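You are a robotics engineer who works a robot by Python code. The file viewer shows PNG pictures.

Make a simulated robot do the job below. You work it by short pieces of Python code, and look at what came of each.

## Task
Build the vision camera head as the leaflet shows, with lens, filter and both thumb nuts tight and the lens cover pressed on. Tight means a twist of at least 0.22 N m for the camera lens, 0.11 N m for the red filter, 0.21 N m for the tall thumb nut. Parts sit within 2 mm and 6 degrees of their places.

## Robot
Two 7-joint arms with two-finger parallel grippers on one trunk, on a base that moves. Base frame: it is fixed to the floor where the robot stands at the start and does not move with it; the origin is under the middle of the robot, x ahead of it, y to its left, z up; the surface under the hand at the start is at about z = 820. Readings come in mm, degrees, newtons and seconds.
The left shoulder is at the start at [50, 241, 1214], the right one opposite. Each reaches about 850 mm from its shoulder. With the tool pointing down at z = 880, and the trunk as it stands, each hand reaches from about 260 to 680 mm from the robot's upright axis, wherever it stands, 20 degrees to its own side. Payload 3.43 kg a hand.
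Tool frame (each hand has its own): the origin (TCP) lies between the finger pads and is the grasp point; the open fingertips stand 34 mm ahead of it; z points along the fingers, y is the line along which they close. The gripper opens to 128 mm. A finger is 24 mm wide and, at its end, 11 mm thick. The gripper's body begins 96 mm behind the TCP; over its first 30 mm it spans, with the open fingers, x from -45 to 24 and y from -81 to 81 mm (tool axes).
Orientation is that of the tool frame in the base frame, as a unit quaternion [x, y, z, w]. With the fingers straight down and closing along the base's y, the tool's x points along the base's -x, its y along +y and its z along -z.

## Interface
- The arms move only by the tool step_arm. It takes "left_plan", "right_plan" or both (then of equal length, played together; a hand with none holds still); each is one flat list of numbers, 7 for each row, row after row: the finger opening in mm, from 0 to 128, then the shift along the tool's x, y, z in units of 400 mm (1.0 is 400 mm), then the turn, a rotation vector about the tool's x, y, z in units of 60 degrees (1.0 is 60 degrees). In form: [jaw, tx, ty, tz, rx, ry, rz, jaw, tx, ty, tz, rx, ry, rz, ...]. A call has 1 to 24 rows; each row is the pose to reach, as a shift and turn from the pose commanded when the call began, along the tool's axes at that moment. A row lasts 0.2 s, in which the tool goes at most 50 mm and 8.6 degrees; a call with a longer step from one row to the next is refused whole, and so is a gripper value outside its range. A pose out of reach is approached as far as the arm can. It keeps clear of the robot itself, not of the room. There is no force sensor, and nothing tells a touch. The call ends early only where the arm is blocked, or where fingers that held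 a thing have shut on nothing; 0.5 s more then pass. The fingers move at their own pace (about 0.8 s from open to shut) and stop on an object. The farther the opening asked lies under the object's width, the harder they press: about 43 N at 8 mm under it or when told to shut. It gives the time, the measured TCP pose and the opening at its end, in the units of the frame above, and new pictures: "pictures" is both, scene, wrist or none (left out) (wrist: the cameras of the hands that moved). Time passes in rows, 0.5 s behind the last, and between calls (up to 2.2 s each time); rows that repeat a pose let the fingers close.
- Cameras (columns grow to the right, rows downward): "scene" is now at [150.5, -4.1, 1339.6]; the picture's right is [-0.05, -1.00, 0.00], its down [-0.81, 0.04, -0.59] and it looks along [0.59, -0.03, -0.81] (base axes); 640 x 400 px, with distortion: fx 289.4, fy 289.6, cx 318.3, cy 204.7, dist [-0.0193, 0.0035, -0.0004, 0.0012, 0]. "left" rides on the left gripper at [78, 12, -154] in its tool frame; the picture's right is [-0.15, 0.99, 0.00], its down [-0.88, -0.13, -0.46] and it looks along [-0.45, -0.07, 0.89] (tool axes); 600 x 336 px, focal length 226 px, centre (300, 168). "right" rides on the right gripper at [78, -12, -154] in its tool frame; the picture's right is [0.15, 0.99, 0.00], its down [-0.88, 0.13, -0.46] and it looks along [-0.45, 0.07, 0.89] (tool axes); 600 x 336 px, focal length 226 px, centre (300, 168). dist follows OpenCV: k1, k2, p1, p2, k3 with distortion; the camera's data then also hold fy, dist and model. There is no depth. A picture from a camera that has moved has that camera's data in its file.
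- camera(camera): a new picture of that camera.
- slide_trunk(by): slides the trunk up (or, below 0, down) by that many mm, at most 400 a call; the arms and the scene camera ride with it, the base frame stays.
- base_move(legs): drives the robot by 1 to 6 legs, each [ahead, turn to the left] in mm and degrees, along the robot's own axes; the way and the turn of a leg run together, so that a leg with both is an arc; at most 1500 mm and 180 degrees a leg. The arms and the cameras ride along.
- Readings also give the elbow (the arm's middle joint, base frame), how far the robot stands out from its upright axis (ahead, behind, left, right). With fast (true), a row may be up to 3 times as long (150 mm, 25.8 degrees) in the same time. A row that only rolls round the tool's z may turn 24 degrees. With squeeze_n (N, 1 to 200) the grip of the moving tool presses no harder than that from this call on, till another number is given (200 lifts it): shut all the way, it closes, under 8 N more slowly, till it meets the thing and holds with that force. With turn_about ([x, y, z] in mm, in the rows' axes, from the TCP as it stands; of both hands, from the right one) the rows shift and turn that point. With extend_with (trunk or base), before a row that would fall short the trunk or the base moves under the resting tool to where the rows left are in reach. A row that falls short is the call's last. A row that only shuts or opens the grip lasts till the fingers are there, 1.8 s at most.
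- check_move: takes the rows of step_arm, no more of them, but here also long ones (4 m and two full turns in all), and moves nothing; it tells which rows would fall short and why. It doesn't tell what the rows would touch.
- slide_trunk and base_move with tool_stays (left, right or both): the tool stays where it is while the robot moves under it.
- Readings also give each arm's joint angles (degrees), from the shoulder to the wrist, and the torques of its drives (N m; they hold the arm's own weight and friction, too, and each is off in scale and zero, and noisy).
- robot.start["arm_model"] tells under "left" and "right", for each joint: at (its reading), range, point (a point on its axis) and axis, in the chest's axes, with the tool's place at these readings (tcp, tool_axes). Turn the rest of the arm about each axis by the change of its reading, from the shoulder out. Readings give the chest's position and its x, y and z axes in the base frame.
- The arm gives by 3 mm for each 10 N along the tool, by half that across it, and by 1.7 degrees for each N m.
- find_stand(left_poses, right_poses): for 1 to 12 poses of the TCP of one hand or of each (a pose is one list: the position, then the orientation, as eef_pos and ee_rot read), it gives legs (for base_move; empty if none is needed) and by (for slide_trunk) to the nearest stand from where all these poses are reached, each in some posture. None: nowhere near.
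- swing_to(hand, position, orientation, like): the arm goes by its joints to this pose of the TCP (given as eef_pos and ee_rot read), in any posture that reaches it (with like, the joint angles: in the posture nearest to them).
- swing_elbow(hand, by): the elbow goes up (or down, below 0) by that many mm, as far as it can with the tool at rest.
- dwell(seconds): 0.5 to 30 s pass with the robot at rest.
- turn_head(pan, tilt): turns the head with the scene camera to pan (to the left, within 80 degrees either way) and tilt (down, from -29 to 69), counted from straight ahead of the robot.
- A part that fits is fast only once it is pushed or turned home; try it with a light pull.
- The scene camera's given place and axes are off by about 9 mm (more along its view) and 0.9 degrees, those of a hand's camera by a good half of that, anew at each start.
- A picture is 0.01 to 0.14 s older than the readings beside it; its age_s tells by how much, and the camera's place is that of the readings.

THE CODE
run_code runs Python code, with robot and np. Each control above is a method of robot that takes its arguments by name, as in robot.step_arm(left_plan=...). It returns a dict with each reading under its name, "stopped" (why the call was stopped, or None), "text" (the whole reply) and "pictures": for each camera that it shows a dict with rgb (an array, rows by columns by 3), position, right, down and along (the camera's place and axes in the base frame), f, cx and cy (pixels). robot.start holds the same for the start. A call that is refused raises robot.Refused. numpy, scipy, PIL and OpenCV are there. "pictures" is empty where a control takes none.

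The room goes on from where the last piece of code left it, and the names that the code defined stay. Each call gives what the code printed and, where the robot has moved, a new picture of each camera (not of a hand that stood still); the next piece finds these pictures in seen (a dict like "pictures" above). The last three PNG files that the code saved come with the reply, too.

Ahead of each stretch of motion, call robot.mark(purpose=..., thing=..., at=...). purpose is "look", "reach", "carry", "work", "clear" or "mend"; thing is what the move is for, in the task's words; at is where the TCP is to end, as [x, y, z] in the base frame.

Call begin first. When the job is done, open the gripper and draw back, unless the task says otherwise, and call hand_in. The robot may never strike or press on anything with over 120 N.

Request:
begin()

```text
The code runs in /workdir/runs/start0.
time_s: 0.0
left_eef_pos: [429.5, 101.1, 1143.9]
left_ee_rot: [0.0, 1.0, 0.0, 0.002]
left_width: 128.2
left_joint angles: [110.3, 28.6, -85.6, 96.7, -70.5, 101.5, -109.3]
left_joint torques: [10.27, -0.4, 4.81, -0.92, -0.12, -0.09, 0.11]
left_elbow: [314.1, 371.8, 1314.8]
right_eef_pos: [388.5, -325.9, 1113.2]
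right_ee_rot: [0.0, 1.0, 0.0, 0.0]
right_width: 128.0
right_joint angles: [-18.3, 130.1, 24.0, 111.9, -54.2, 77.3, -147.2]
right_joint torques: [9.32, 5.94, 5.27, -2.8, 0.1, 0.07, 0.01]
right_elbow: [132.3, -472.1, 1403.8]
trunk travel left (down, up): [-386.0, 15.0]
robot x, y, heading: [1.2, -1.8, 0.1]
stands out: [473.0, 280.0, 432.0, 548.0]
chest position: [0.4, 0.6, 1213.8]
chest axes: [[1.0, 0.0, 0.0], [0.0, 1.0, 0.0], [0.0, 0.0, 1.0]]
head pan, tilt: [-2.9, 54.0]
at 0 s; pictures: scene, right, left
```

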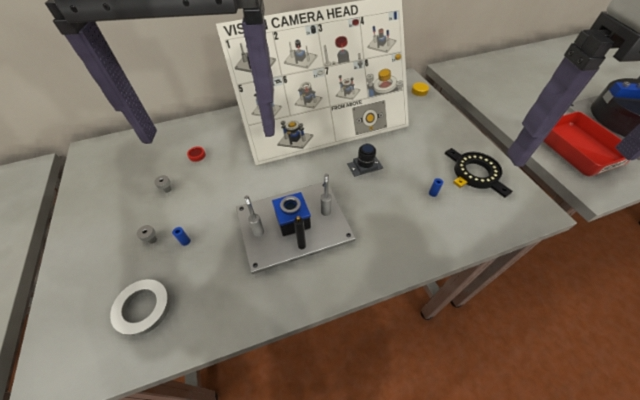

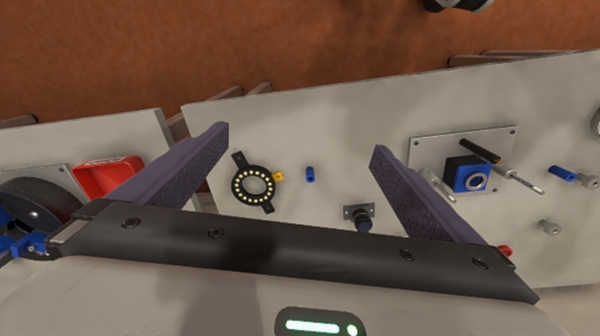

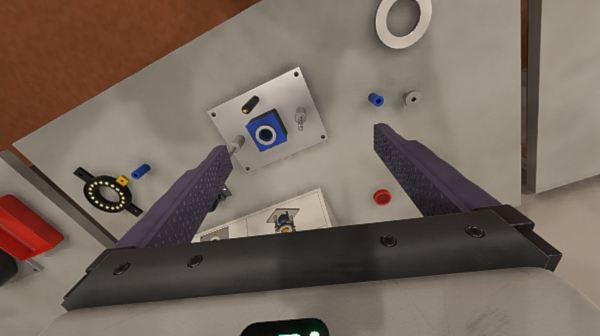

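```python
from PIL import Image
import cv2
print(robot.start.keys())
P=robot.start['pictures']
for k,v in P.items():
    print(k,{a:b for a,b in v.items() if a!='rgb'})
def crop(pic,box,s,name):
    im=Image.fromarray(pic['rgb'] if isinstance(pic,dict) else pic).crop(box)
    im=im.resize((im.width*s,im.height*s),Image.BICUBIC); im.save(name)
crop(P['scene'],(210,0,430,170),6,'a.png')
crop(P['scene'],(100,130,380,350),5,'b.png')
crop(P['scene'],(330,70,530,220),6,'c.png')
print(robot.start['arm_model'])
print(robot.start['text'])
```

```text
dict_keys(['stopped', 'text', 'time_s', 'left_eef_pos', 'left_ee_rot', 'left_width', 'left_joint angles', 'left_joint torques', 'left_elbow', 'right_eef_pos', 'right_ee_rot', 'right_width', 'right_joint angles', 'right_joint torques', 'right_elbow', 'trunk travel left (down, up)', 'robot x, y, heading', 'stands out', 'chest position', 'chest axes', 'head pan, tilt', 'pictures', 'arm_model'])
scene {'position': array([ 150.5,   -4.1, 1339.6]), 'right': array([-0.0514, -0.9987,  0.    ]), 'down': array([-0.8083,  0.0416, -0.5873]), 'along': array([ 0.5865, -0.0302, -0.8094]), 'f': 289.4, 'cx': 318.3, 'cy': 204.7, 'fy': 289.6, 'dist': array([-0.0193,  0.0035, -0.0004,  0.0012,  0.    ]), 'model': 'radial', 'age_s': 0.018}
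right {'position': array([ 311.5, -338.5, 1266.3]), 'right': array([-1.458e-01,  9.894e-01, -3.000e-04]), 'down': array([0.8809, 0.13  , 0.4551]), 'along': array([ 0.4503,  0.066 , -0.8904]), 'f': 226.1, 'cx': 300.0, 'cy': 168.0, 'age_s': 0.044}
left {'position': array([ 349.1,  112.8, 1298.3]), 'right': array([1.463e-01, 9.892e-01, 9.000e-04]), 'down': array([ 0.8793, -0.1305,  0.4581]), 'along': array([ 0.4532, -0.0663, -0.8889]), 'f': 226.1, 'cx': 300.0, 'cy': 168.0, 'age_s': 0.022}
{'left': {'at': [110.26, 28.61, -85.65, 96.66, -70.47, 101.49, -109.28], 'range': [[-66.0, 170.0], [-23.0, 147.0], [-147.0, 147.0], [2.0, 144.0], [-164.0, 164.0], [-115.0, 115.0], [-172.0, 172.0]], 'point': [[50.0, 176.7, 0.0], [50.0, 241.1, 0.0], [126.6, 285.7, 28.3], [313.7, 372.1, 99.0], [362.1, 290.8, 124.7], [428.1, 102.1, 165.4], [428.2, 102.1, 110.4]], 'axis': [[0.0, -1.0, 0.0], [-0.3462, 0.0, 0.9382], [-0.8236, -0.4789, -0.304], [0.3793, -0.0666, -0.9229], [-0.3233, 0.925, -0.1996], [0.9439, 0.3303, 0.0018], [-0.0018, -0.0002, 1.0]], 'slides': [False, False, False, False, False, False, False], 'tcp': [428.5, 102.1, -70.6], 'tool_axes': [[-1.0, -0.0001, -0.0018], [-0.0001, 1.0, 0.0002], [0.0018, 0.0002, -1.0]]}, 'right': {'at': [-18.32, 130.08, 24.0, 111.89, -54.19, 77.25, -147.24], 'range': [[-66.0, 170.0], [-23.0, 147.0], [-147.0, 147.0], [2.0, 144.0], [-164.0, 164.0], [-115.0, 115.0], [-172.0, 172.0]], 'point': [[50.0, -176.8, 0.0], [50.0, -241.2, 0.0], [68.8, -312.3, 56.8], [132.1, -473.1, 189.7], [221.7, -434.6, 179.9], [389.0, -326.9, 135.0], [389.0, -326.8, 80.0]], 'axis': [[0.0, -1.0, 0.0], [-0.9493, 0.0, 0.3144], [0.2024, -0.7651, 0.6113], [-0.1663, 0.5882, 0.7914], [0.82, 0.5283, -0.2203], [-0.5415, 0.8407, 0.0006], [-0.0001, 0.0007, -1.0]], 'slides': [False, False, False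, False, False, False, False], 'tcp': [389.0, -326.7, -101.0], 'tool_axes': [[-1.0, -0.0005, 0.0001], [-0.0005, 1.0, 0.0007], [-0.0001, 0.0007, -1.0]]}}
time_s: 0.0
left_eef_pos: [429.5, 101.1, 1143.9]
left_ee_rot: [0.0, 1.0, 0.0, 0.002]
left_width: 128.2
left_joint angles: [110.3, 28.6, -85.6, 96.7, -70.5, 101.5, -109.3]
left_joint torques: [10.27, -0.4, 4.81, -0.92, -0.12, -0.09, 0.11]
left_elbow: [314.1, 371.8, 1314.8]
right_eef_pos: [388.5, -325.9, 1113.2]
right_ee_rot: [0.0, 1.0, 0.0, 0.0]
right_width: 128.0
right_joint angles: [-18.3, 130.1, 24.0, 111.9, -54.2, 77.3, -147.2]
right_joint torques: [9.32, 5.94, 5.27, -2.8, 0.1, 0.07, 0.01]
right_elbow: [132.3, -472.1, 1403.8]
trunk travel left (down, up): [-386.0, 15.0]
robot x, y, heading: [1.2, -1.8, 0.1]
stands out: [473.0, 280.0, 432.0, 548.0]
chest position: [0.4, 0.6, 1213.8]
chest axes: [[1.0, 0.0, 0.0], [0.0, 1.0, 0.0], [0.0, 0.0, 1.0]]
head pan, tilt: [-2.9, 54.0]
at 0 s; pictures: a.png, b.png, c.png
```

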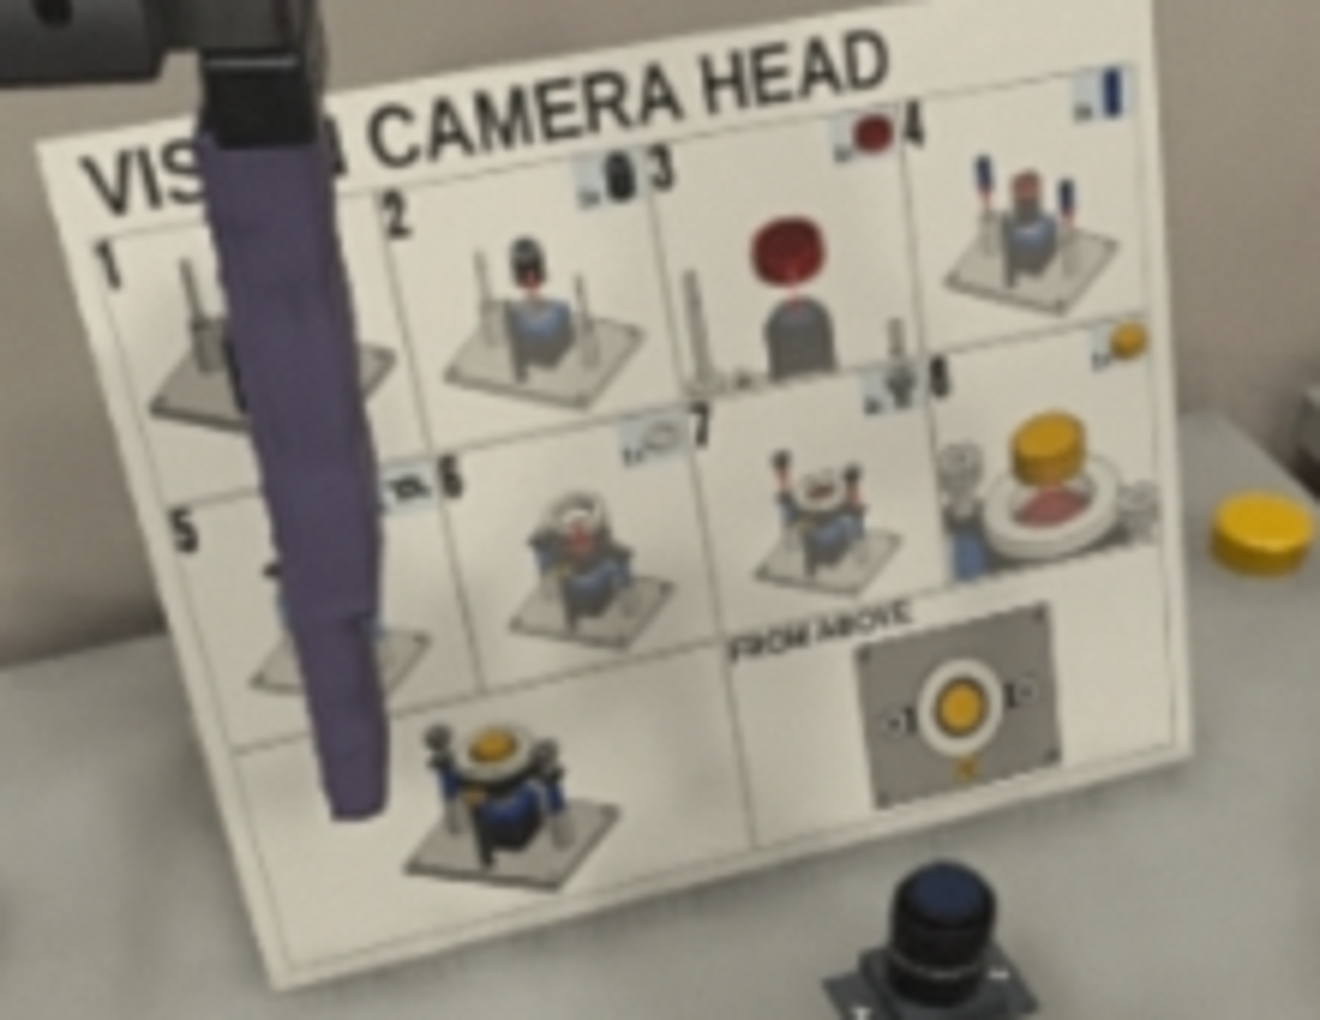

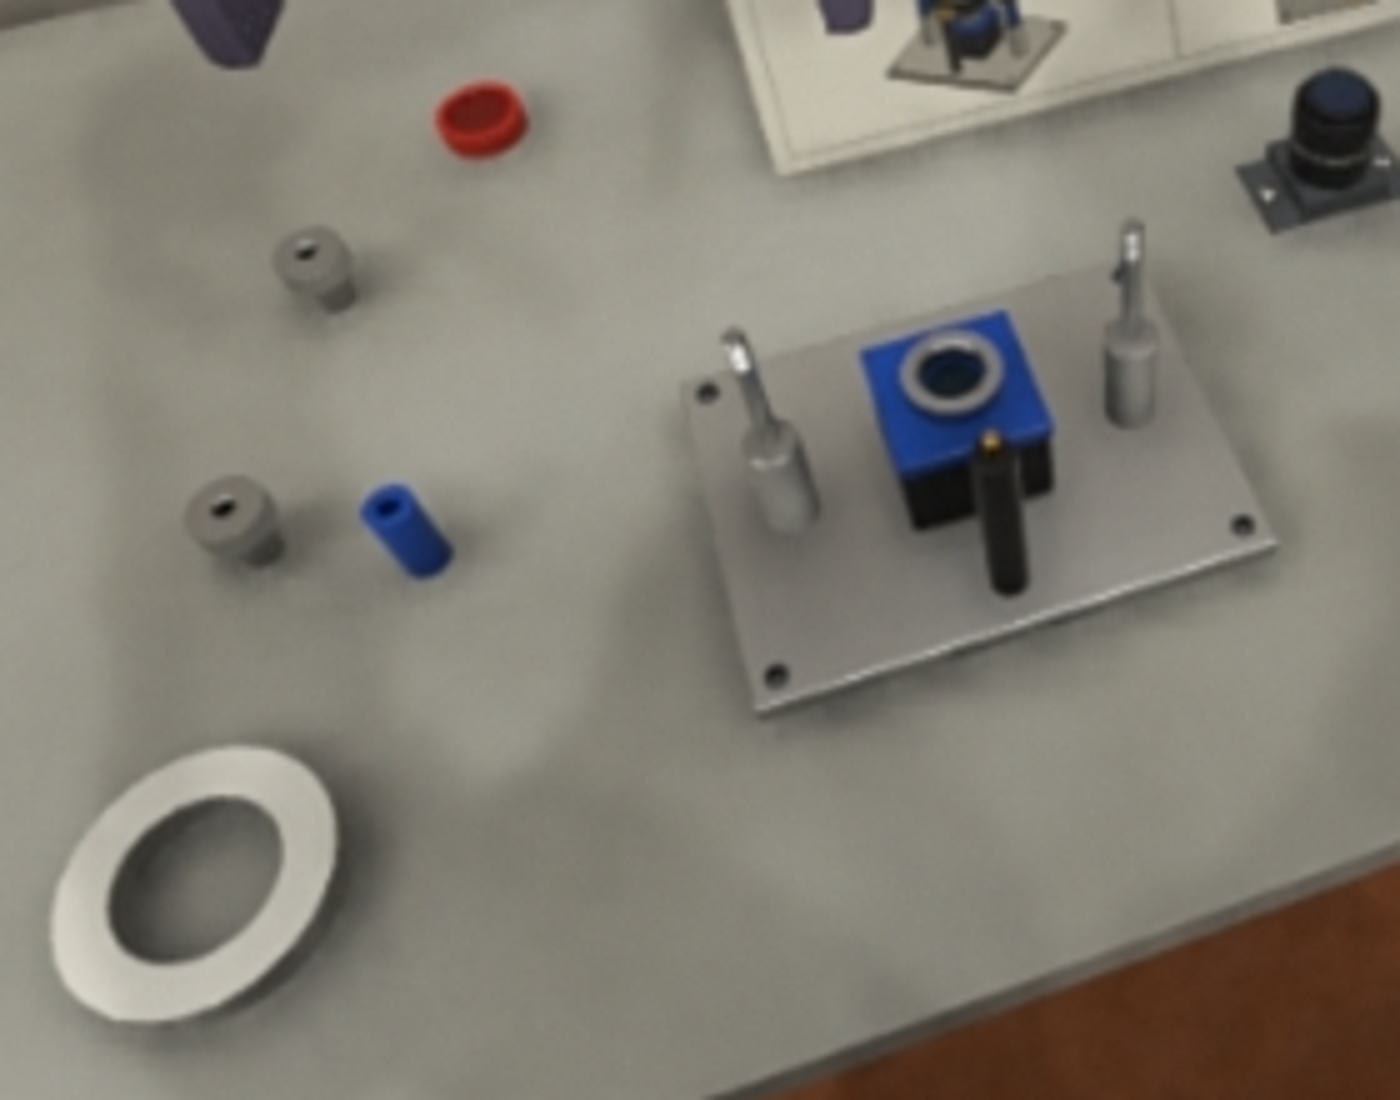

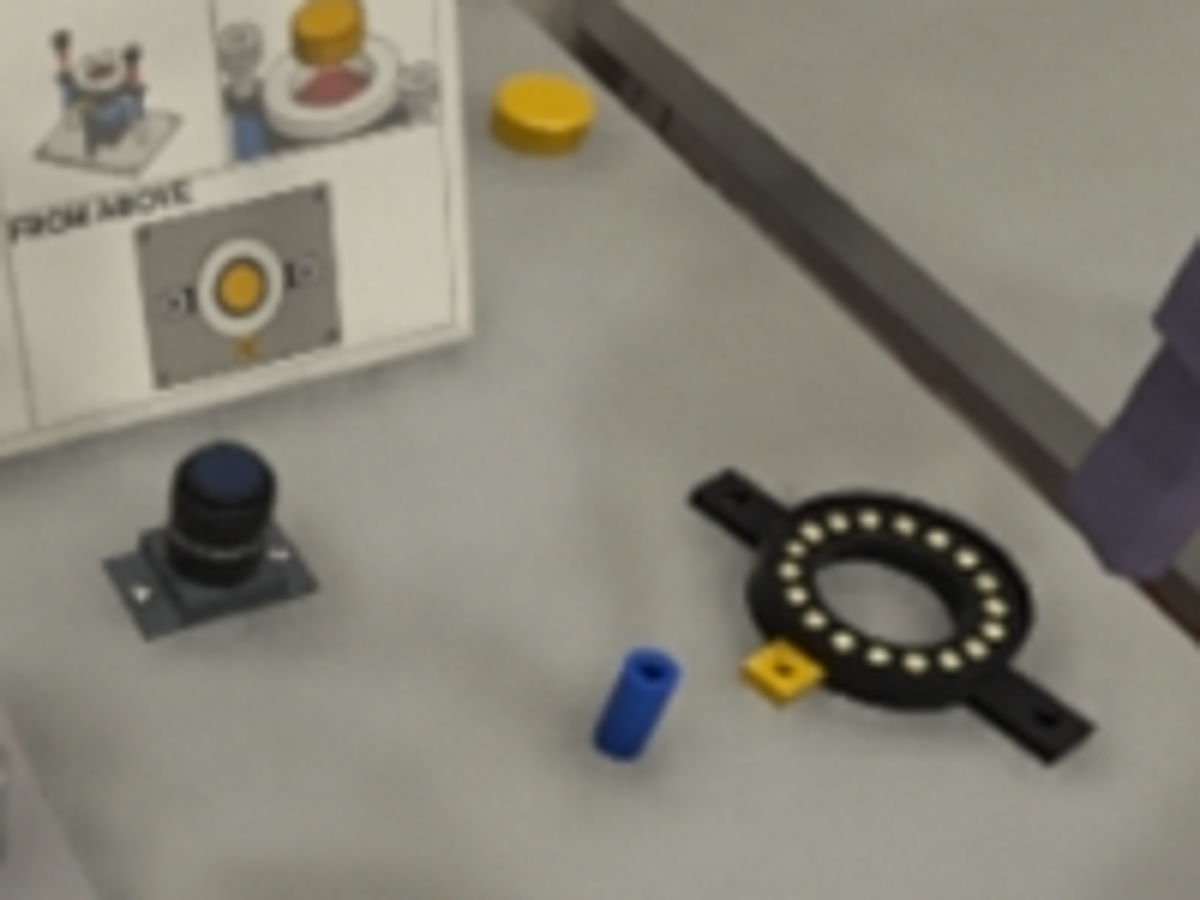

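```python
from scipy.spatial.transform import Rotation as Rot
np.set_printoptions(precision=2,suppress=True,linewidth=160)
def ray(pic,u,v):
    f=pic['f'];fy=pic.get('fy',f)
    if 'dist' in pic:
        K=np.array([[f,0,pic['cx']],[0,fy,pic['cy']],[0,0,1.]])
        x,y=cv2.undistortPoints(np.array([[[u,v]]],float),K,np.array(pic['dist']))[0,0]
    else: x,y=(u-pic['cx'])/f,(v-pic['cy'])/fy
    d=pic['right']*x+pic['down']*y+pic['along']
    return np.array(pic['position'],float),d/np.linalg.norm(d)
def onz(pic,u,v,z):
    o,d=ray(pic,u,v); return o+d*(z-o[2])/d[2]
def proj(pic,X):
    X=np.atleast_2d(X)-pic['position']
    x=X@pic['right']/(X@pic['along']);y=X@pic['down']/(X@pic['along'])
    if 'dist' in pic:
        k1,k2,p1,p2,k3=pic['dist'];r2=x*x+y*y;s=1+k1*r2+k2*r2*r2
        x,y=x*s+2*p1*x*y+p2*(r2+2*x*x),y*s+p1*(r2+2*y*y)+2*p2*x*y
    return np.squeeze(np.c_[x*pic['f']+pic['cx'],y*pic.get('fy',pic['f'])+pic['cy']])
def tri(obs):
    A=np.zeros((3,3));b=np.zeros(3)
    for p,u,v in obs:
        o,d=ray(p,u,v);M=np.eye(3)-np.outer(d,d);A+=M;b+=M@o
    X=np.linalg.solve(A,b)
    return X,[proj(p,X)-[u,v] for p,u,v in obs]
from PIL import ImageDraw
def zoom(pic,box,s,name,grid=10,gain=1.0,pts=None,gamma=1.0):
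    a=pic['rgb'] if isinstance(pic,dict) else pic
    a=np.clip(((a/255.)**gamma)*gain*255,0,255).astype(np.uint8)
    im=Image.fromarray(a).crop(box)
    im=im.resize((im.width*s,im.height*s),Image.BICUBIC)
    d=ImageDraw.Draw(im)
    if grid:
        for u in range((box[0]//grid+1)*grid,box[2],grid):
            x=(u-box[0])*s; d.line([x,0,x,8],fill=(255,0,255)); d.text((x+2,8),str(u),fill=(255,0,255))
        for v in range((box[1]//grid+1)*grid,box[3],grid):
            y=(v-box[1])*s; d.line([0,y,8,y],fill=(255,0,255)); d.text((10,y-5),str(v),fill=(255,0,255))
    if pts is not None:
        for u,v in np.atleast_2d(pts):
            x=(u-box[0])*s;y=(v-box[1])*s
            d.ellipse([x-1.2,y-1.2,x+1.2,y+1.2],fill=(0,255,0))
    im.save(name)
S,L,R=P['scene'],P['left'],P['right']
zoom(L,(190,50,430,220),6,'a.png')
zoom(R,(400,110,600,270),7,'b.png')
zoom(R,(210,130,390,250),8,'c.png')
for n,uv,z in [('plate',(295,228),828),('lens',(366,165),830),('filter',(196,155),825),('spL',(184,241),820),('spR',(433,193),820),('ring',(478,169),830),('diff',(139,306),830),('nut1',(166,189),820),('nut2',(152,239),820),('cover',(420,89),828),('leafL',(256,165),820),('leafR',(408,126),820)]:
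    print(n,onz(S,*uv,z))
```

```text
plate [464.37  27.92 828.  ]
lens [ 632.13 -144.3   830.  ]
filter [693.79 277.09 825.  ]
spL [449.59 255.48 820.  ]
spR [ 546.5  -287.36  820.  ]
ring [ 605.63 -411.17  830.  ]
diff [317.18 301.84 830.  ]
nut1 [590.12 327.98 820.  ]
nut2 [457.5  322.93 820.  ]
cover [ 946.17 -359.74  828.  ]
leafL [655.69 123.89 820.  ]
leafR [ 783.03 -285.36  820.  ]
at 0 s; pictures: a.png, b.png, c.png
```

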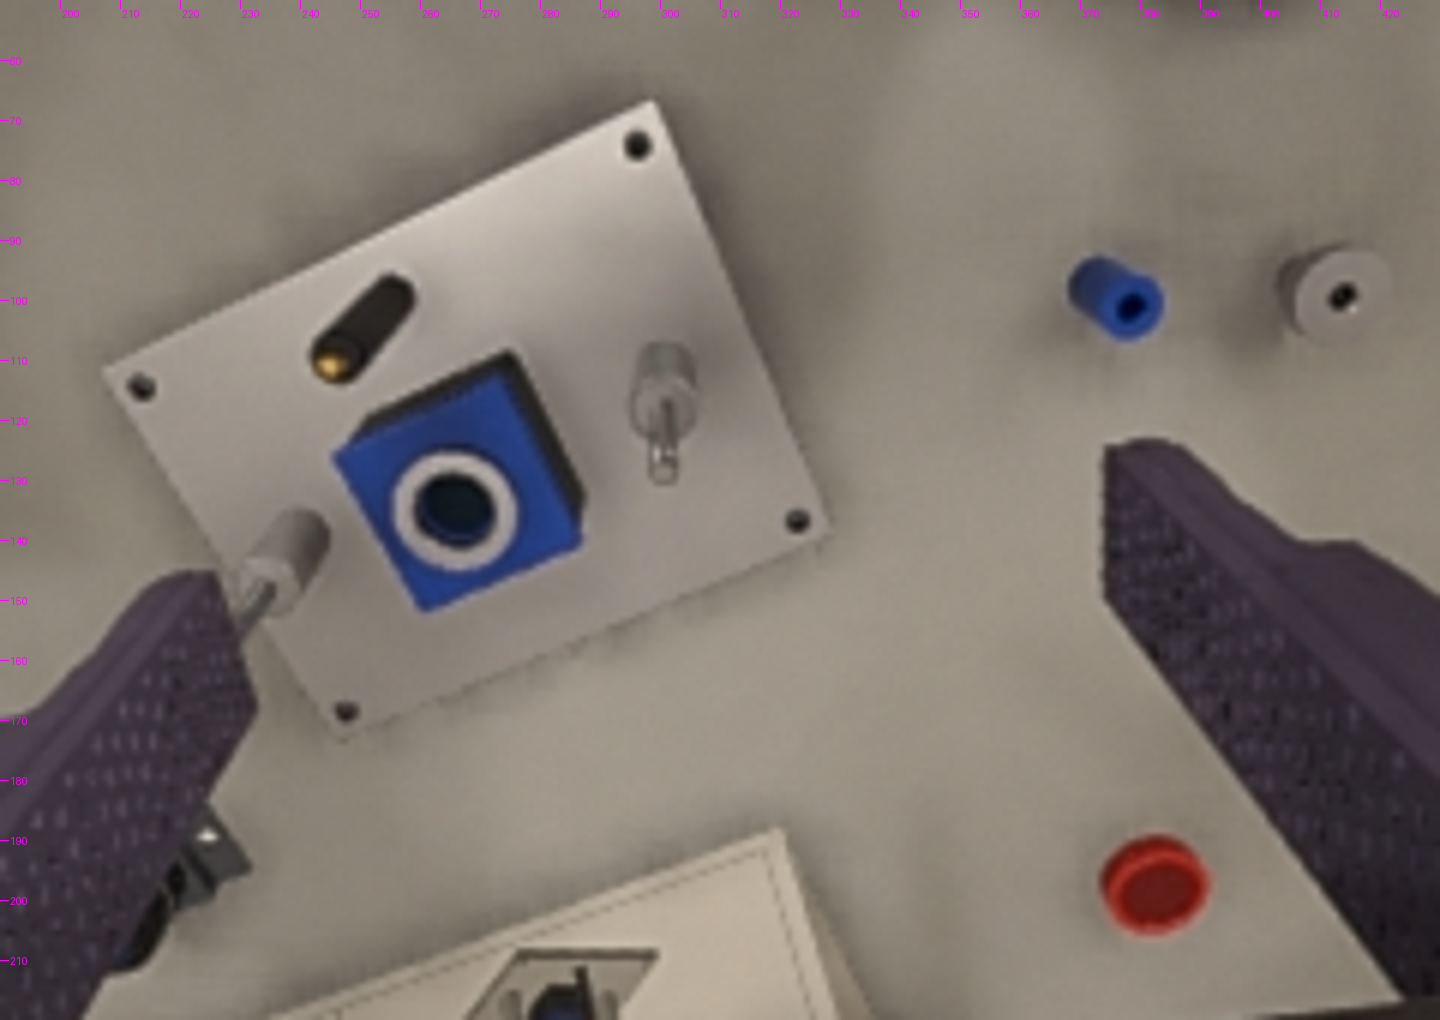

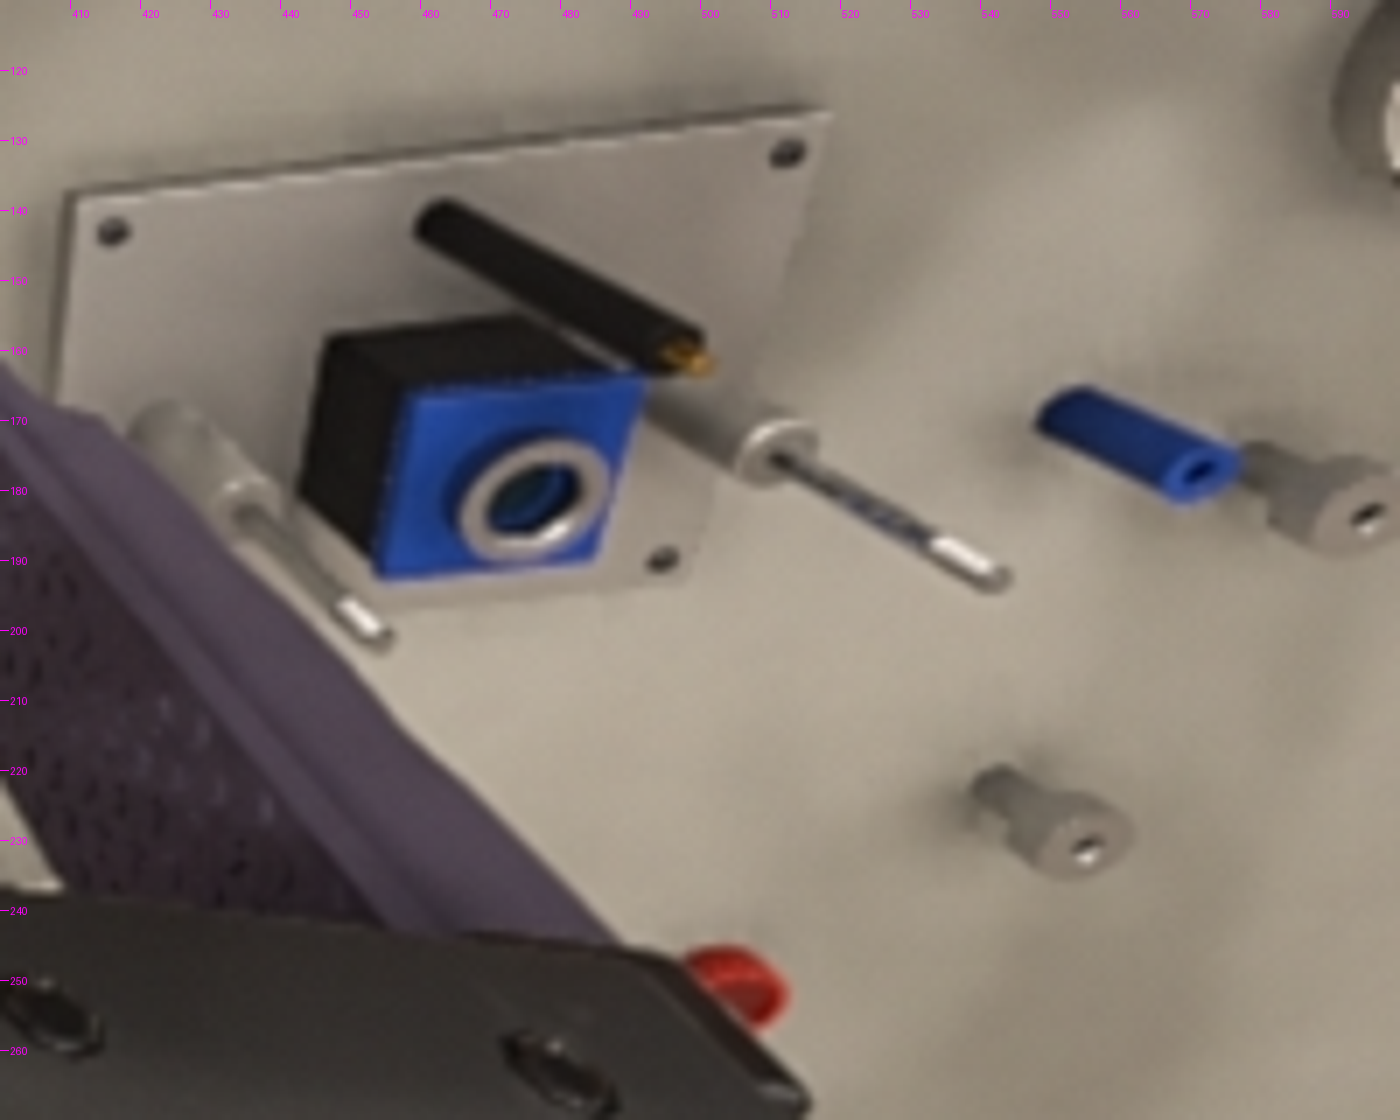

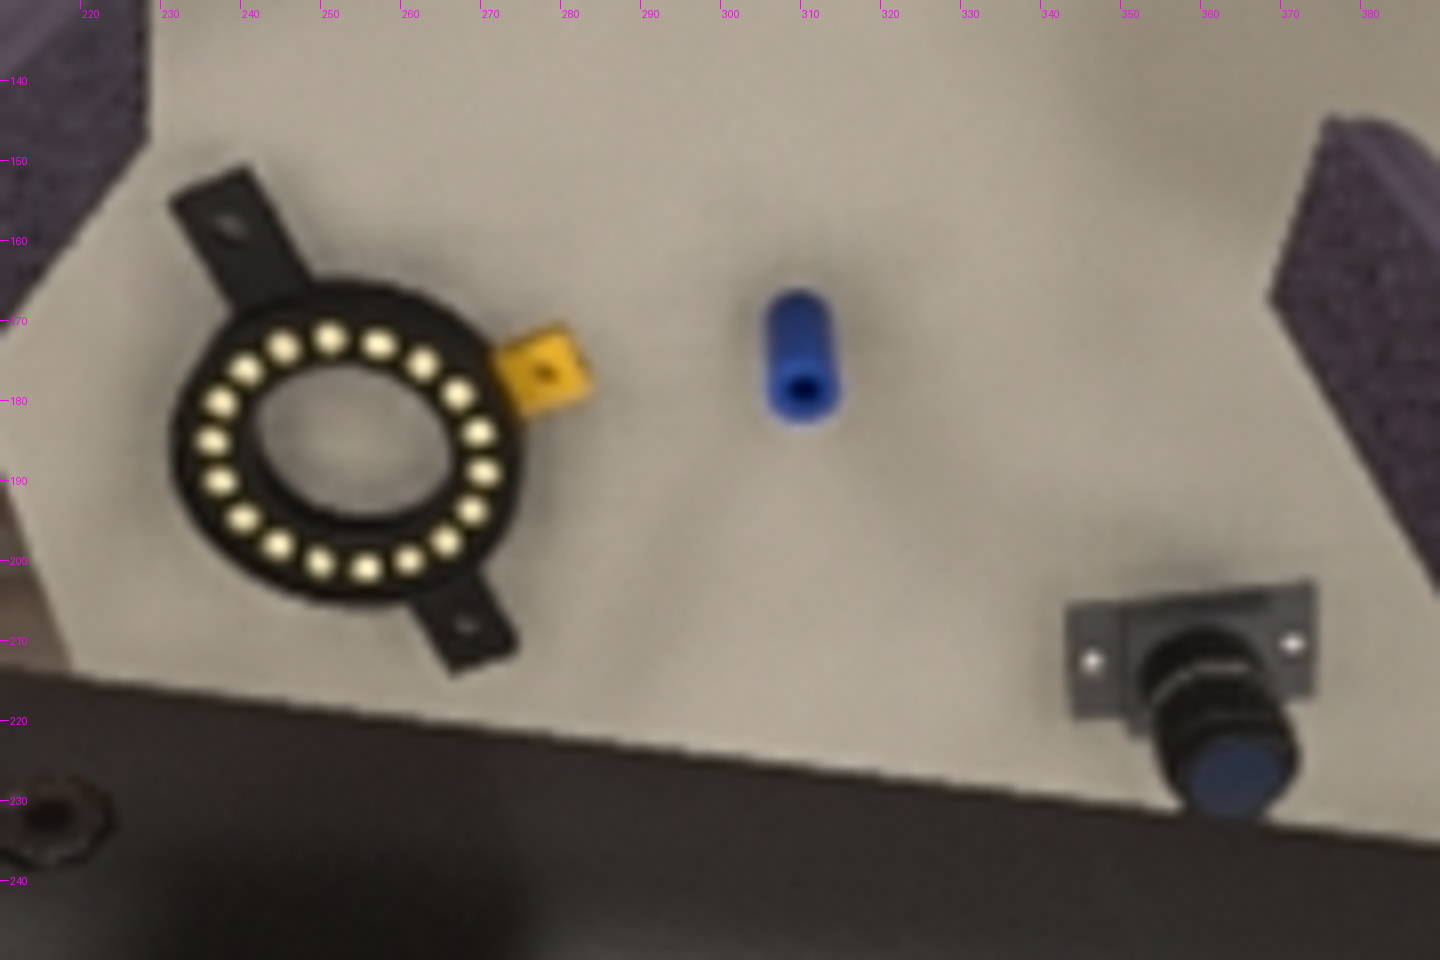

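```python
zoom(S,(225,135,395,280),8,'a.png')
zoom(S,(100,135,220,345),6,'b.png')
zoom(S,(400,70,520,210),8,'c.png')
```

```text
at 0 s; pictures: a.png, b.png, c.png
```

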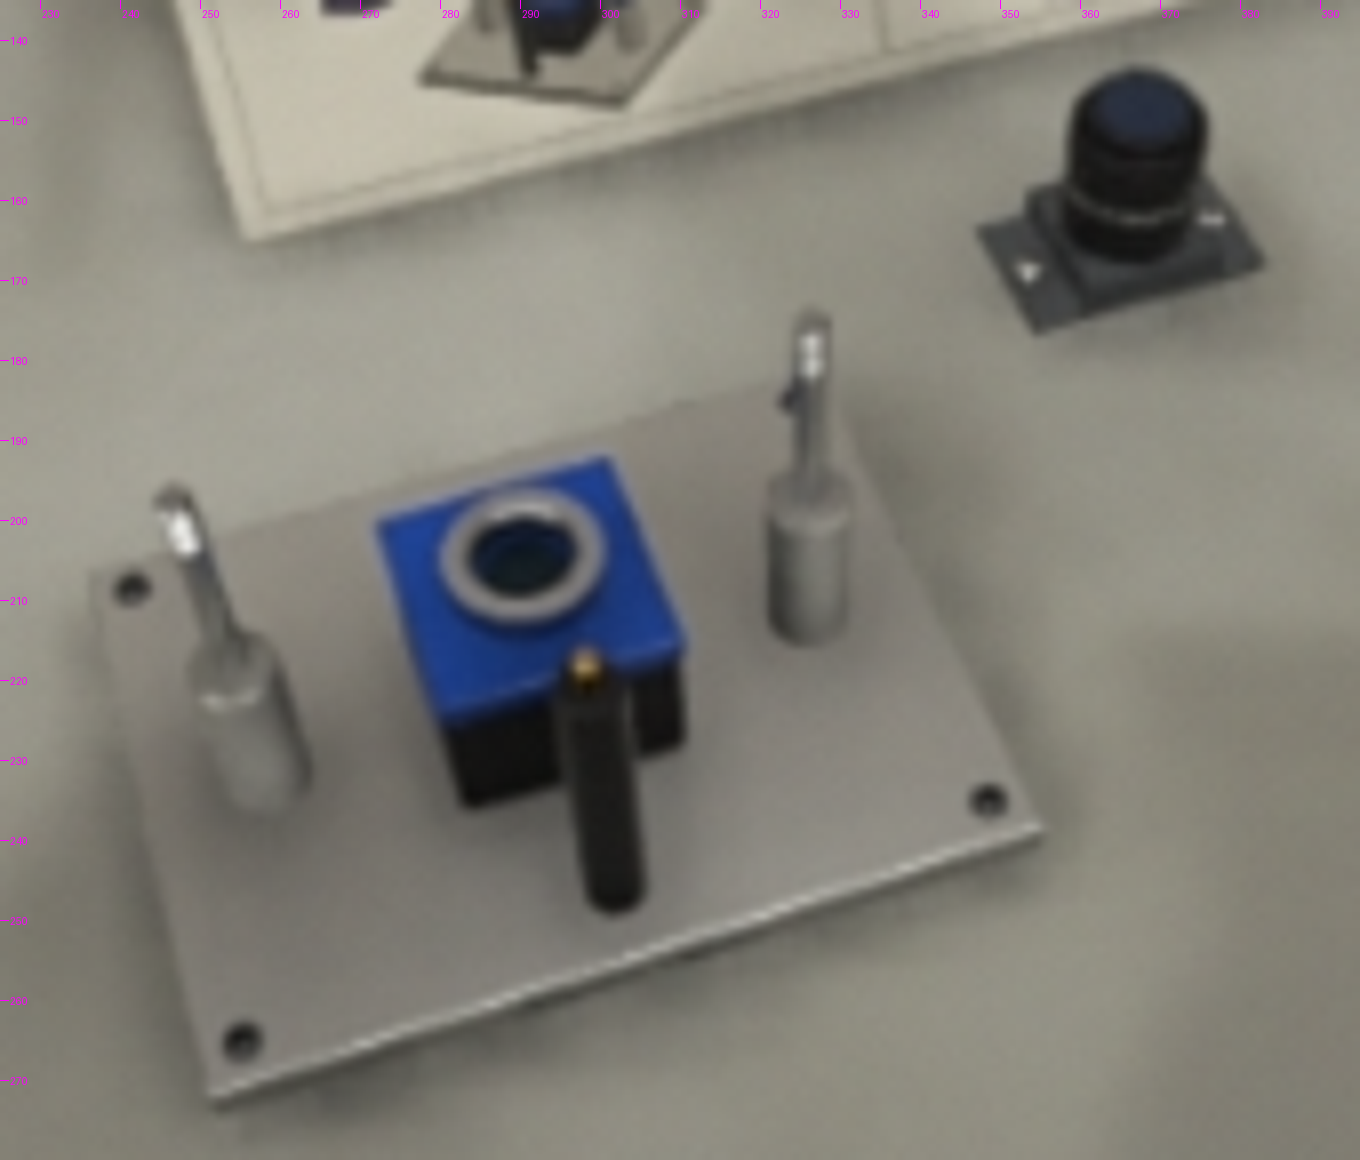

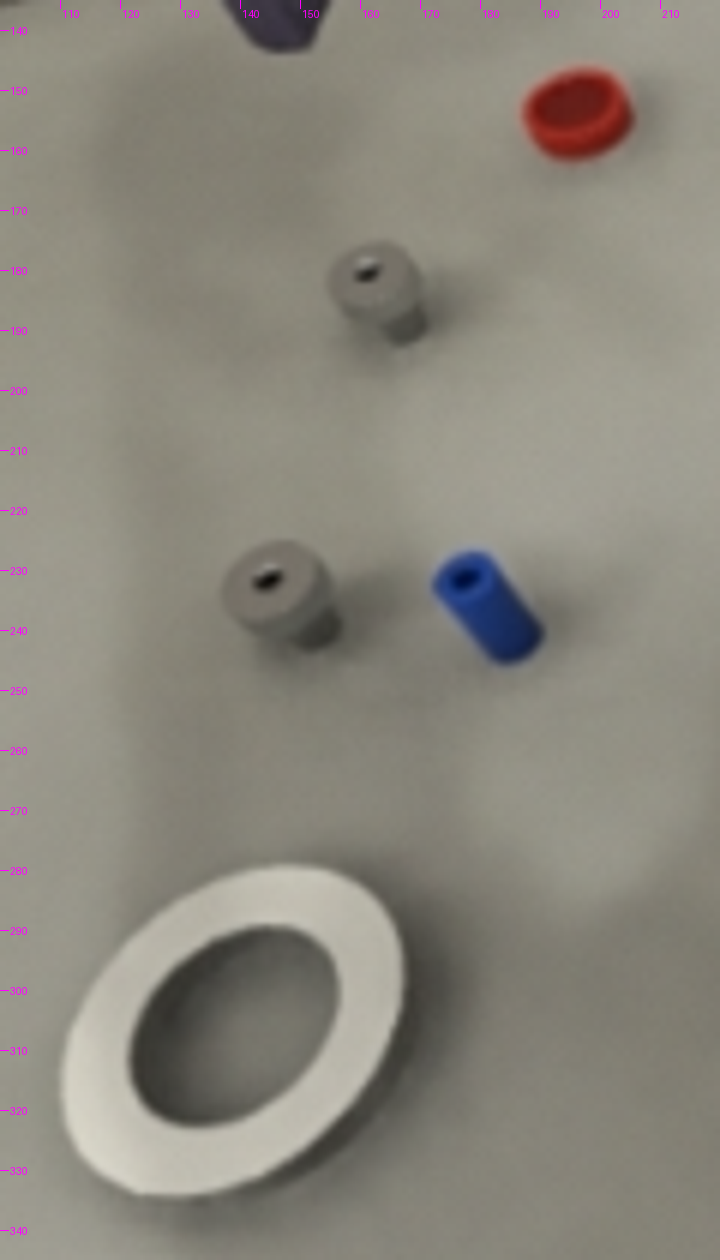

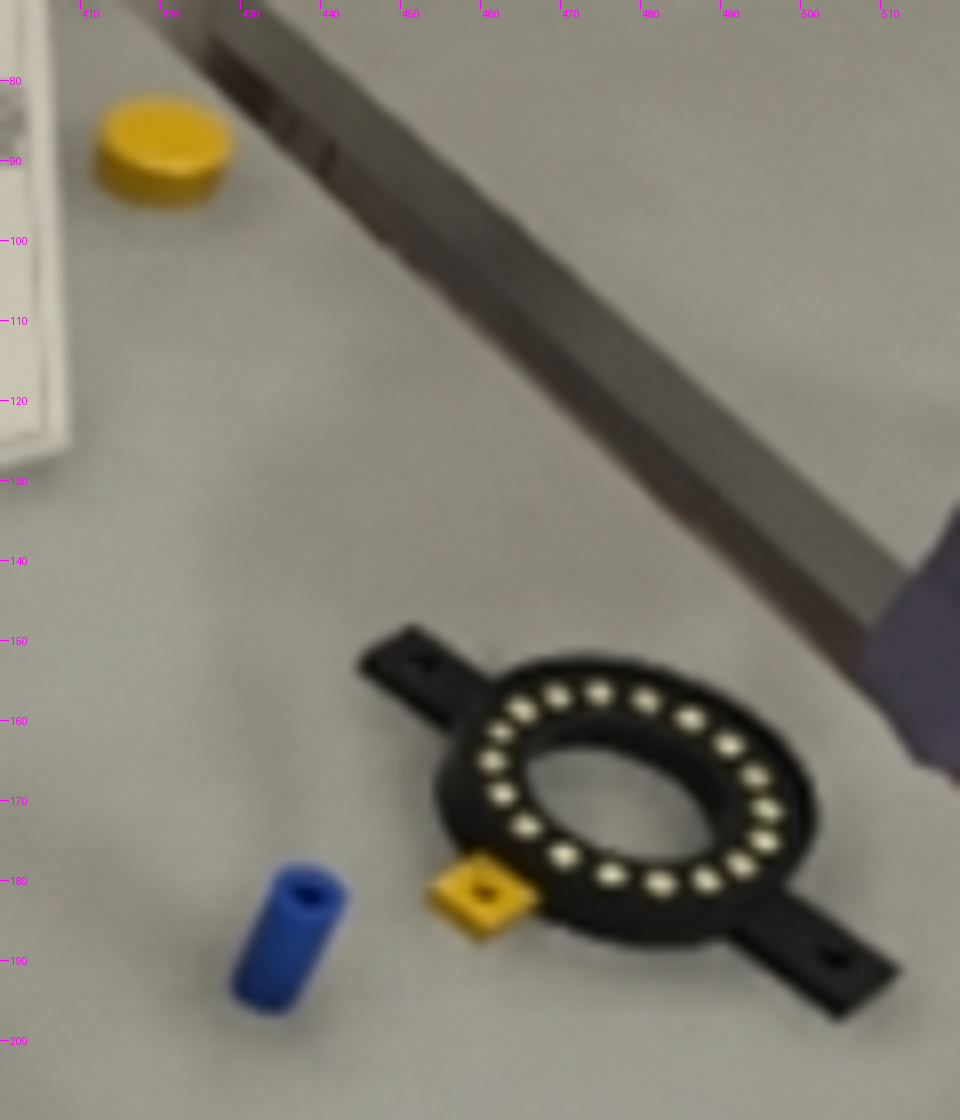

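```python
from scipy.optimize import least_squares
V={} ; OBS={}
def addview(n,cam,pic,rd=None):
    V[n]=dict(cam=cam,pic=pic,rd=rd); OBS.setdefault(n,{})
addview('S0','scene',S,robot.start);addview('L0','left',L,robot.start);addview('R0','right',R,robot.start)
def zo(view,box,s,**k):
    for n,(x,y) in k.items(): OBS[view][n]=(box[0]+x/s,box[1]+y/s)
zo('S0',(225,135),8,hFL=(131,588),hNL=(242,1041),hNR=(988,800),mount=(522,555),bFL=(376,523),bFR=(608,456),bNR=(686,641),bNL=(442,712),pin=(585,661),stL=(173,495),stR=(813,321),scL=(1028,271),scR=(1212,217),leafL=(246,241))
zo('S0',(100,135),6,nut1=(368,270),nut2=(268,578),spL=(465,578),filt=(575,105),diff=(234,1026))
zo('S0',(400,70),8,spR=(310,895),tab=(485,891),earF=(427,661),earN=(836,959))
zo('L0',(190,50),6,hFL=(797,521),hNL=(637,145),hNR=(141,387),hFR=(346,712),mount=(454,510),bFL=(583,543),bFR=(425,613),bNR=(332,457),bNL=(502,373),pin=(329,367),stL=(663,470),scL=(207,835),leafL=(781,828),nut2=(1344,297),spL=(1131,305),filt=(1157,889))
zo('R0',(400,110),7,hFL=(662,559),hNL=(787,153),hNR=(113,232),mount=(537,499),bFL=(595,561),bFR=(378,580),bNR=(414,398),bNL=(648,375),pin=(701,364),stL=(997,577),stR=(381,639),nut1=(1087,849),nut2=(1369,516),spL=(1202,471))
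zo('R0',(210,130),8,spR=(803,389),tab=(545,373),earF=(467,627),earN=(229,226),scL=(1292,643),scR=(1092,660))
CAL={c:np.zeros(6) for c in ['scene','left','right']}; DV={}; PT={}
def corr(pic,c):
    A=np.c_[pic['right'],pic['down'],pic['along']]
    u,_,vt=np.linalg.svd(A);A=u@vt
    q=dict(pic);q['position']=pic['position']+A@c[:3]
    B=A@Rot.from_rotvec(np.radians(c[3:])).as_matrix()
    q['right'],q['down'],q['along']=B.T
    return q
def cv(n): return corr(V[n]['pic'],CAL[V[n]['cam']]+DV.get(n,0))
EXTRA=[]
def BA(show=True):
    names=sorted({p for v in OBS for p in OBS[v] if sum(p in OBS[w] for w in OBS)>1})
    vs=[v for v in V if OBS[v]];cams=list(CAL)
    x0=np.concatenate([CAL[c] for c in cams]+[DV.get(v,np.zeros(6)) for v in vs]+[tri([(cv(v),*OBS[v][p]) for v in vs if p in OBS[v]])[0] for p in names])
    def unp(x):
        return {c:x[6*i:6*i+6] for i,c in enumerate(cams)},{v:x[18+6*i:24+6*i] for i,v in enumerate(vs)},dict(zip(names,x[18+6*len(vs):].reshape(-1,3)))
    def res(x):
        cal,dv,pt=unp(x);r=[]
        for c in cams: r.append(cal[c]/(np.array([5,5,7,.55,.55,.55])*(1 if c=='scene' else .55)))
        for v in vs:
            r.append(dv[v]/np.array([.4,.4,.4,.08,.08,.08]))
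            q=corr(V[v]['pic'],cal[V[v]['cam']]+dv[v]);ps=[p for p in OBS[v] if p in pt]
            if ps: r.append((np.atleast_2d(proj(q,np.array([pt[p] for p in ps])))-np.array([OBS[v][p] for p in ps])).ravel()/.35)
        for e in EXTRA: r.append(np.atleast_1d(e(cal,dv,pt)))
        return np.concatenate(r)
    s=least_squares(res,x0,loss='soft_l1',f_scale=2)
    cal,dv,pt=unp(s.x);CAL.update(cal);DV.update(dv);PT.update(pt)
    sd=np.sqrt(np.diag(np.linalg.inv(s.jac.T@s.jac)));a,b,c=unp(sd)
    if show:
        print('cost',s.cost,len(s.fun),len(x0))
        for k in cal: print(k,cal[k],a[k])
        for p in names: print(p,pt[p],c[p],' '.join('%s:%.1f'%(v,np.linalg.norm(proj(cv(v),pt[p])-OBS[v][p])) for v in vs if p in OBS[v]))
BA()
```

```text
cost 12.61539584129643 150 102
scene [ 4.35  4.55  8.11  0.26 -0.27  1.15] [2.65 2.78 3.27 0.28 0.26 0.24]
left [ 0.94 -0.15  0.05 -0.04  0.06  0.07] [2.65 2.2  2.91 0.24 0.26 0.22]
right [ 0.19  1.21 -2.72  0.24 -0.08 -0.16] [2.69 2.25 3.05 0.25 0.25 0.22]
bFL [499.34  67.12 879.71] [3.35 3.09 5.29] S0:0.3 L0:0.0 R0:0.3
bFR [516.48   9.91 878.15] [3.41 2.84 5.23] S0:0.1 L0:0.1 R0:0.1
bNL [441.85  51.02 879.82] [3.01 2.98 5.19] S0:0.6 L0:0.7 R0:0.1
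bNR [459.18  -6.98 878.1 ] [3.06 2.73 5.12] S0:0.1 L0:0.2 R0:0.2
earF [ 650.96 -365.69  828.67] [5.7  4.05 7.06] S0:0.1 R0:0.1
earN [ 529.43 -440.56  826.25] [4.54 4.72 7.21] S0:0.0 R0:0.0
filt [705.04 272.75 827.91] [8.27 6.13 9.54] S0:0.1 L0:0.1
hFL [519.93 139.96 830.5 ] [3.72 3.75 6.13] S0:0.1 L0:0.1 R0:0.0
hNL [386.73 102.06 830.89] [2.95 3.34 5.83] S0:0.1 L0:0.1 R0:0.1
hNR [438.24 -79.35 830.81] [3.06 2.66 5.59] S0:0.0 L0:0.1 R0:0.1
leafL [656.91 120.21 819.39] [6.04 3.85 7.79] S0:0.0 L0:0.0
mount [478.4   30.24 890.47] [3.15 2.86 5.07] S0:0.1 L0:0.1 R0:0.0
nut1 [595.79 320.24 852.96] [4.81 5.88 6.78] S0:0.2 R0:0.2
nut2 [462.68 319.07 852.95] [3.64 5.67 6.68] S0:0.1 L0:0.1 R0:0.1
pin [421.47  13.55 928.5 ] [2.78 2.68 4.58] S0:0.3 L0:0.3 R0:0.2
scL [ 623.9  -115.84  821.25] [4.44 2.83 6.07] S0:0.1 L0:0.1 R0:0.2
scR [ 640.77 -174.42  821.02] [4.86 2.95 6.33] S0:0.2 R0:0.2
spL [453.96 250.13 858.81] [3.41 4.71 6.2 ] S0:0.1 L0:0.1 R0:0.1
spR [ 538.26 -283.82  857.75] [3.94 3.16 5.83] S0:0.2 R0:0.1
stL [458.96  99.26 944.22] [3.   3.1  4.66] S0:0.4 L0:0.1 R0:0.3
stR [498.32 -39.93 943.9 ] [3.16 2.59 4.51] S0:0.1 R0:0.1
tab [ 561.18 -351.86  826.71] [4.49 3.77 6.65] S0:0.1 R0:0.1
at 0 s; pictures: none, as the robot has not moved
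```

```python
s=cv('S0');r=cv('R0');l=cv('L0')
for n,uv in [('front right corner',(577,225)),('front',(320,322)),('front left',(110,396)),('back left',(70,143)),('back right',(413,69)),('tbl2 corner',(597,215))]:
    print(n,onz(s,*uv,820))
print('leg foot',onz(s,428,316,0),onz(s,457,303,0),onz(s,210,398,0))
print('wheel',onz(r,455,10,50),onz(r,430,10,50),onz(r,485,5,50),onz(r,455,10,200))
def Rz(yaw): return Rot.from_euler('z',yaw,degrees=True)*Rot.from_quat([0,1,0,0])
def pose(p,yaw): return [float(a) for a in p]+[float(a) for a in Rz(yaw).as_quat()]
print(robot.find_stand(left_poses=[pose((705,273,857),16),pose((478,30,970),16),pose((320,300,857),16),pose((498,-40,980),16)],right_poses=[pose((632,-145,880),16),pose((478,30,970),16),pose((590,-403,857),-58)]))
print(robot.find_stand(right_poses=[pose((946,-360,857),0)]))
print(onz(s,420.7,86.8,836),onz(s,412,87,836),onz(s,429.3,87.5,836))
print('lens top',tri([(s,225+1139/8,135+112/8),(r,210+1231/8,130+768/8)]))
```

```text
front right corner [ 432.   -554.01  820.  ]
front [279.65 -11.57 820.  ]
front left [192.76 311.72 820.  ]
back left [781.21 629.29 820.  ]
back right [1057.76 -374.19  820.  ]
tbl2 corner [ 452.61 -610.89  820.  ]
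leg foot [ 477.4  -496.08    0.  ] [ 524.06 -643.53    0.  ] [230.82 429.02   0.  ]
wheel [ 37.7  315.71  50.  ] [ 54.1  205.64  50.  ] [  0.93 438.34  50.  ] [ 71.36 235.25 200.  ]
{'stopped': None, 'text': 'legs: [[0.0, -26.6], [167.7, 0.0], [0.0, 41.6]]\nby: -100.0', 'legs': [[0.0, -26.6], [167.7, 0.0], [0.0, 41.6]], 'by': -100.0, 'pictures': {}}
{'stopped': None, 'text': 'legs: [[0.0, -63.4], [335.4, 0.0], [0.0, 123.4]]\nby: -200.0', 'legs': [[0.0, -63.4], [335.4, 0.0], [0.0, 123.4]], 'by': -200.0, 'pictures': {}}
[ 927.64 -359.35  836.  ] [ 928.78 -333.16  836.  ] [ 921.84 -383.88  836.  ]
lens top (array([ 634.84, -144.89,  871.59]), [array([0.06, 0.24]), array([0.05, 0.26])])
at 0 s; pictures: scene
```

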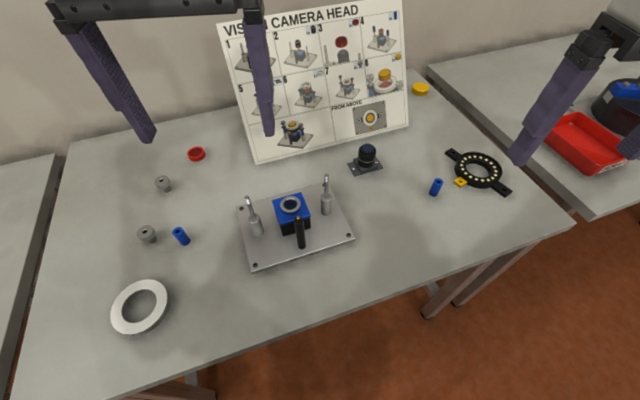

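```python
robot.mark(purpose="look",thing="room between the robot and the table",at=robot.start['right_eef_pos'])
rd=robot.turn_head(pan=-3,tilt=69)
print(rd['text']); S1=rd['pictures']['scene']; addview('S1','scene',S1,rd)
zoom(S1,(0,0,640,400),2,'a.png',grid=50,gamma=.7)
```

```text
time_s: 1.2
left_eef_pos: [429.5, 101.1, 1143.9]
left_ee_rot: [0.0, 1.0, 0.0, 0.002]
left_width: 128.2
left_joint angles: [110.3, 28.6, -85.7, 96.7, -70.5, 101.5, -109.3]
left_joint torques: [10.16, -0.02, 5.26, -0.28, -0.09, -0.07, 0.08]
left_elbow: [314.1, 371.8, 1314.8]
right_eef_pos: [388.5, -325.9, 1113.2]
right_ee_rot: [0.0, 1.0, 0.0, 0.0]
right_width: 128.0
right_joint angles: [-18.3, 130.1, 24.0, 111.9, -54.2, 77.3, -147.2]
right_joint torques: [9.49, 5.94, 5.31, -2.82, 0.08, 0.04, -0.02]
right_elbow: [132.3, -472.1, 1403.8]
trunk travel left (down, up): [-386.0, 15.0]
robot x, y, heading: [1.2, -1.8, 0.1]
stands out: [473.0, 280.0, 432.0, 548.0]
chest position: [0.4, 0.6, 1213.8]
chest axes: [[1.0, 0.0, 0.0], [0.0, 1.0, 0.0], [0.0, 0.0, 1.0]]
head pan, tilt: [-2.9, 68.7]
at 1 s; pictures: scene, a.png
```

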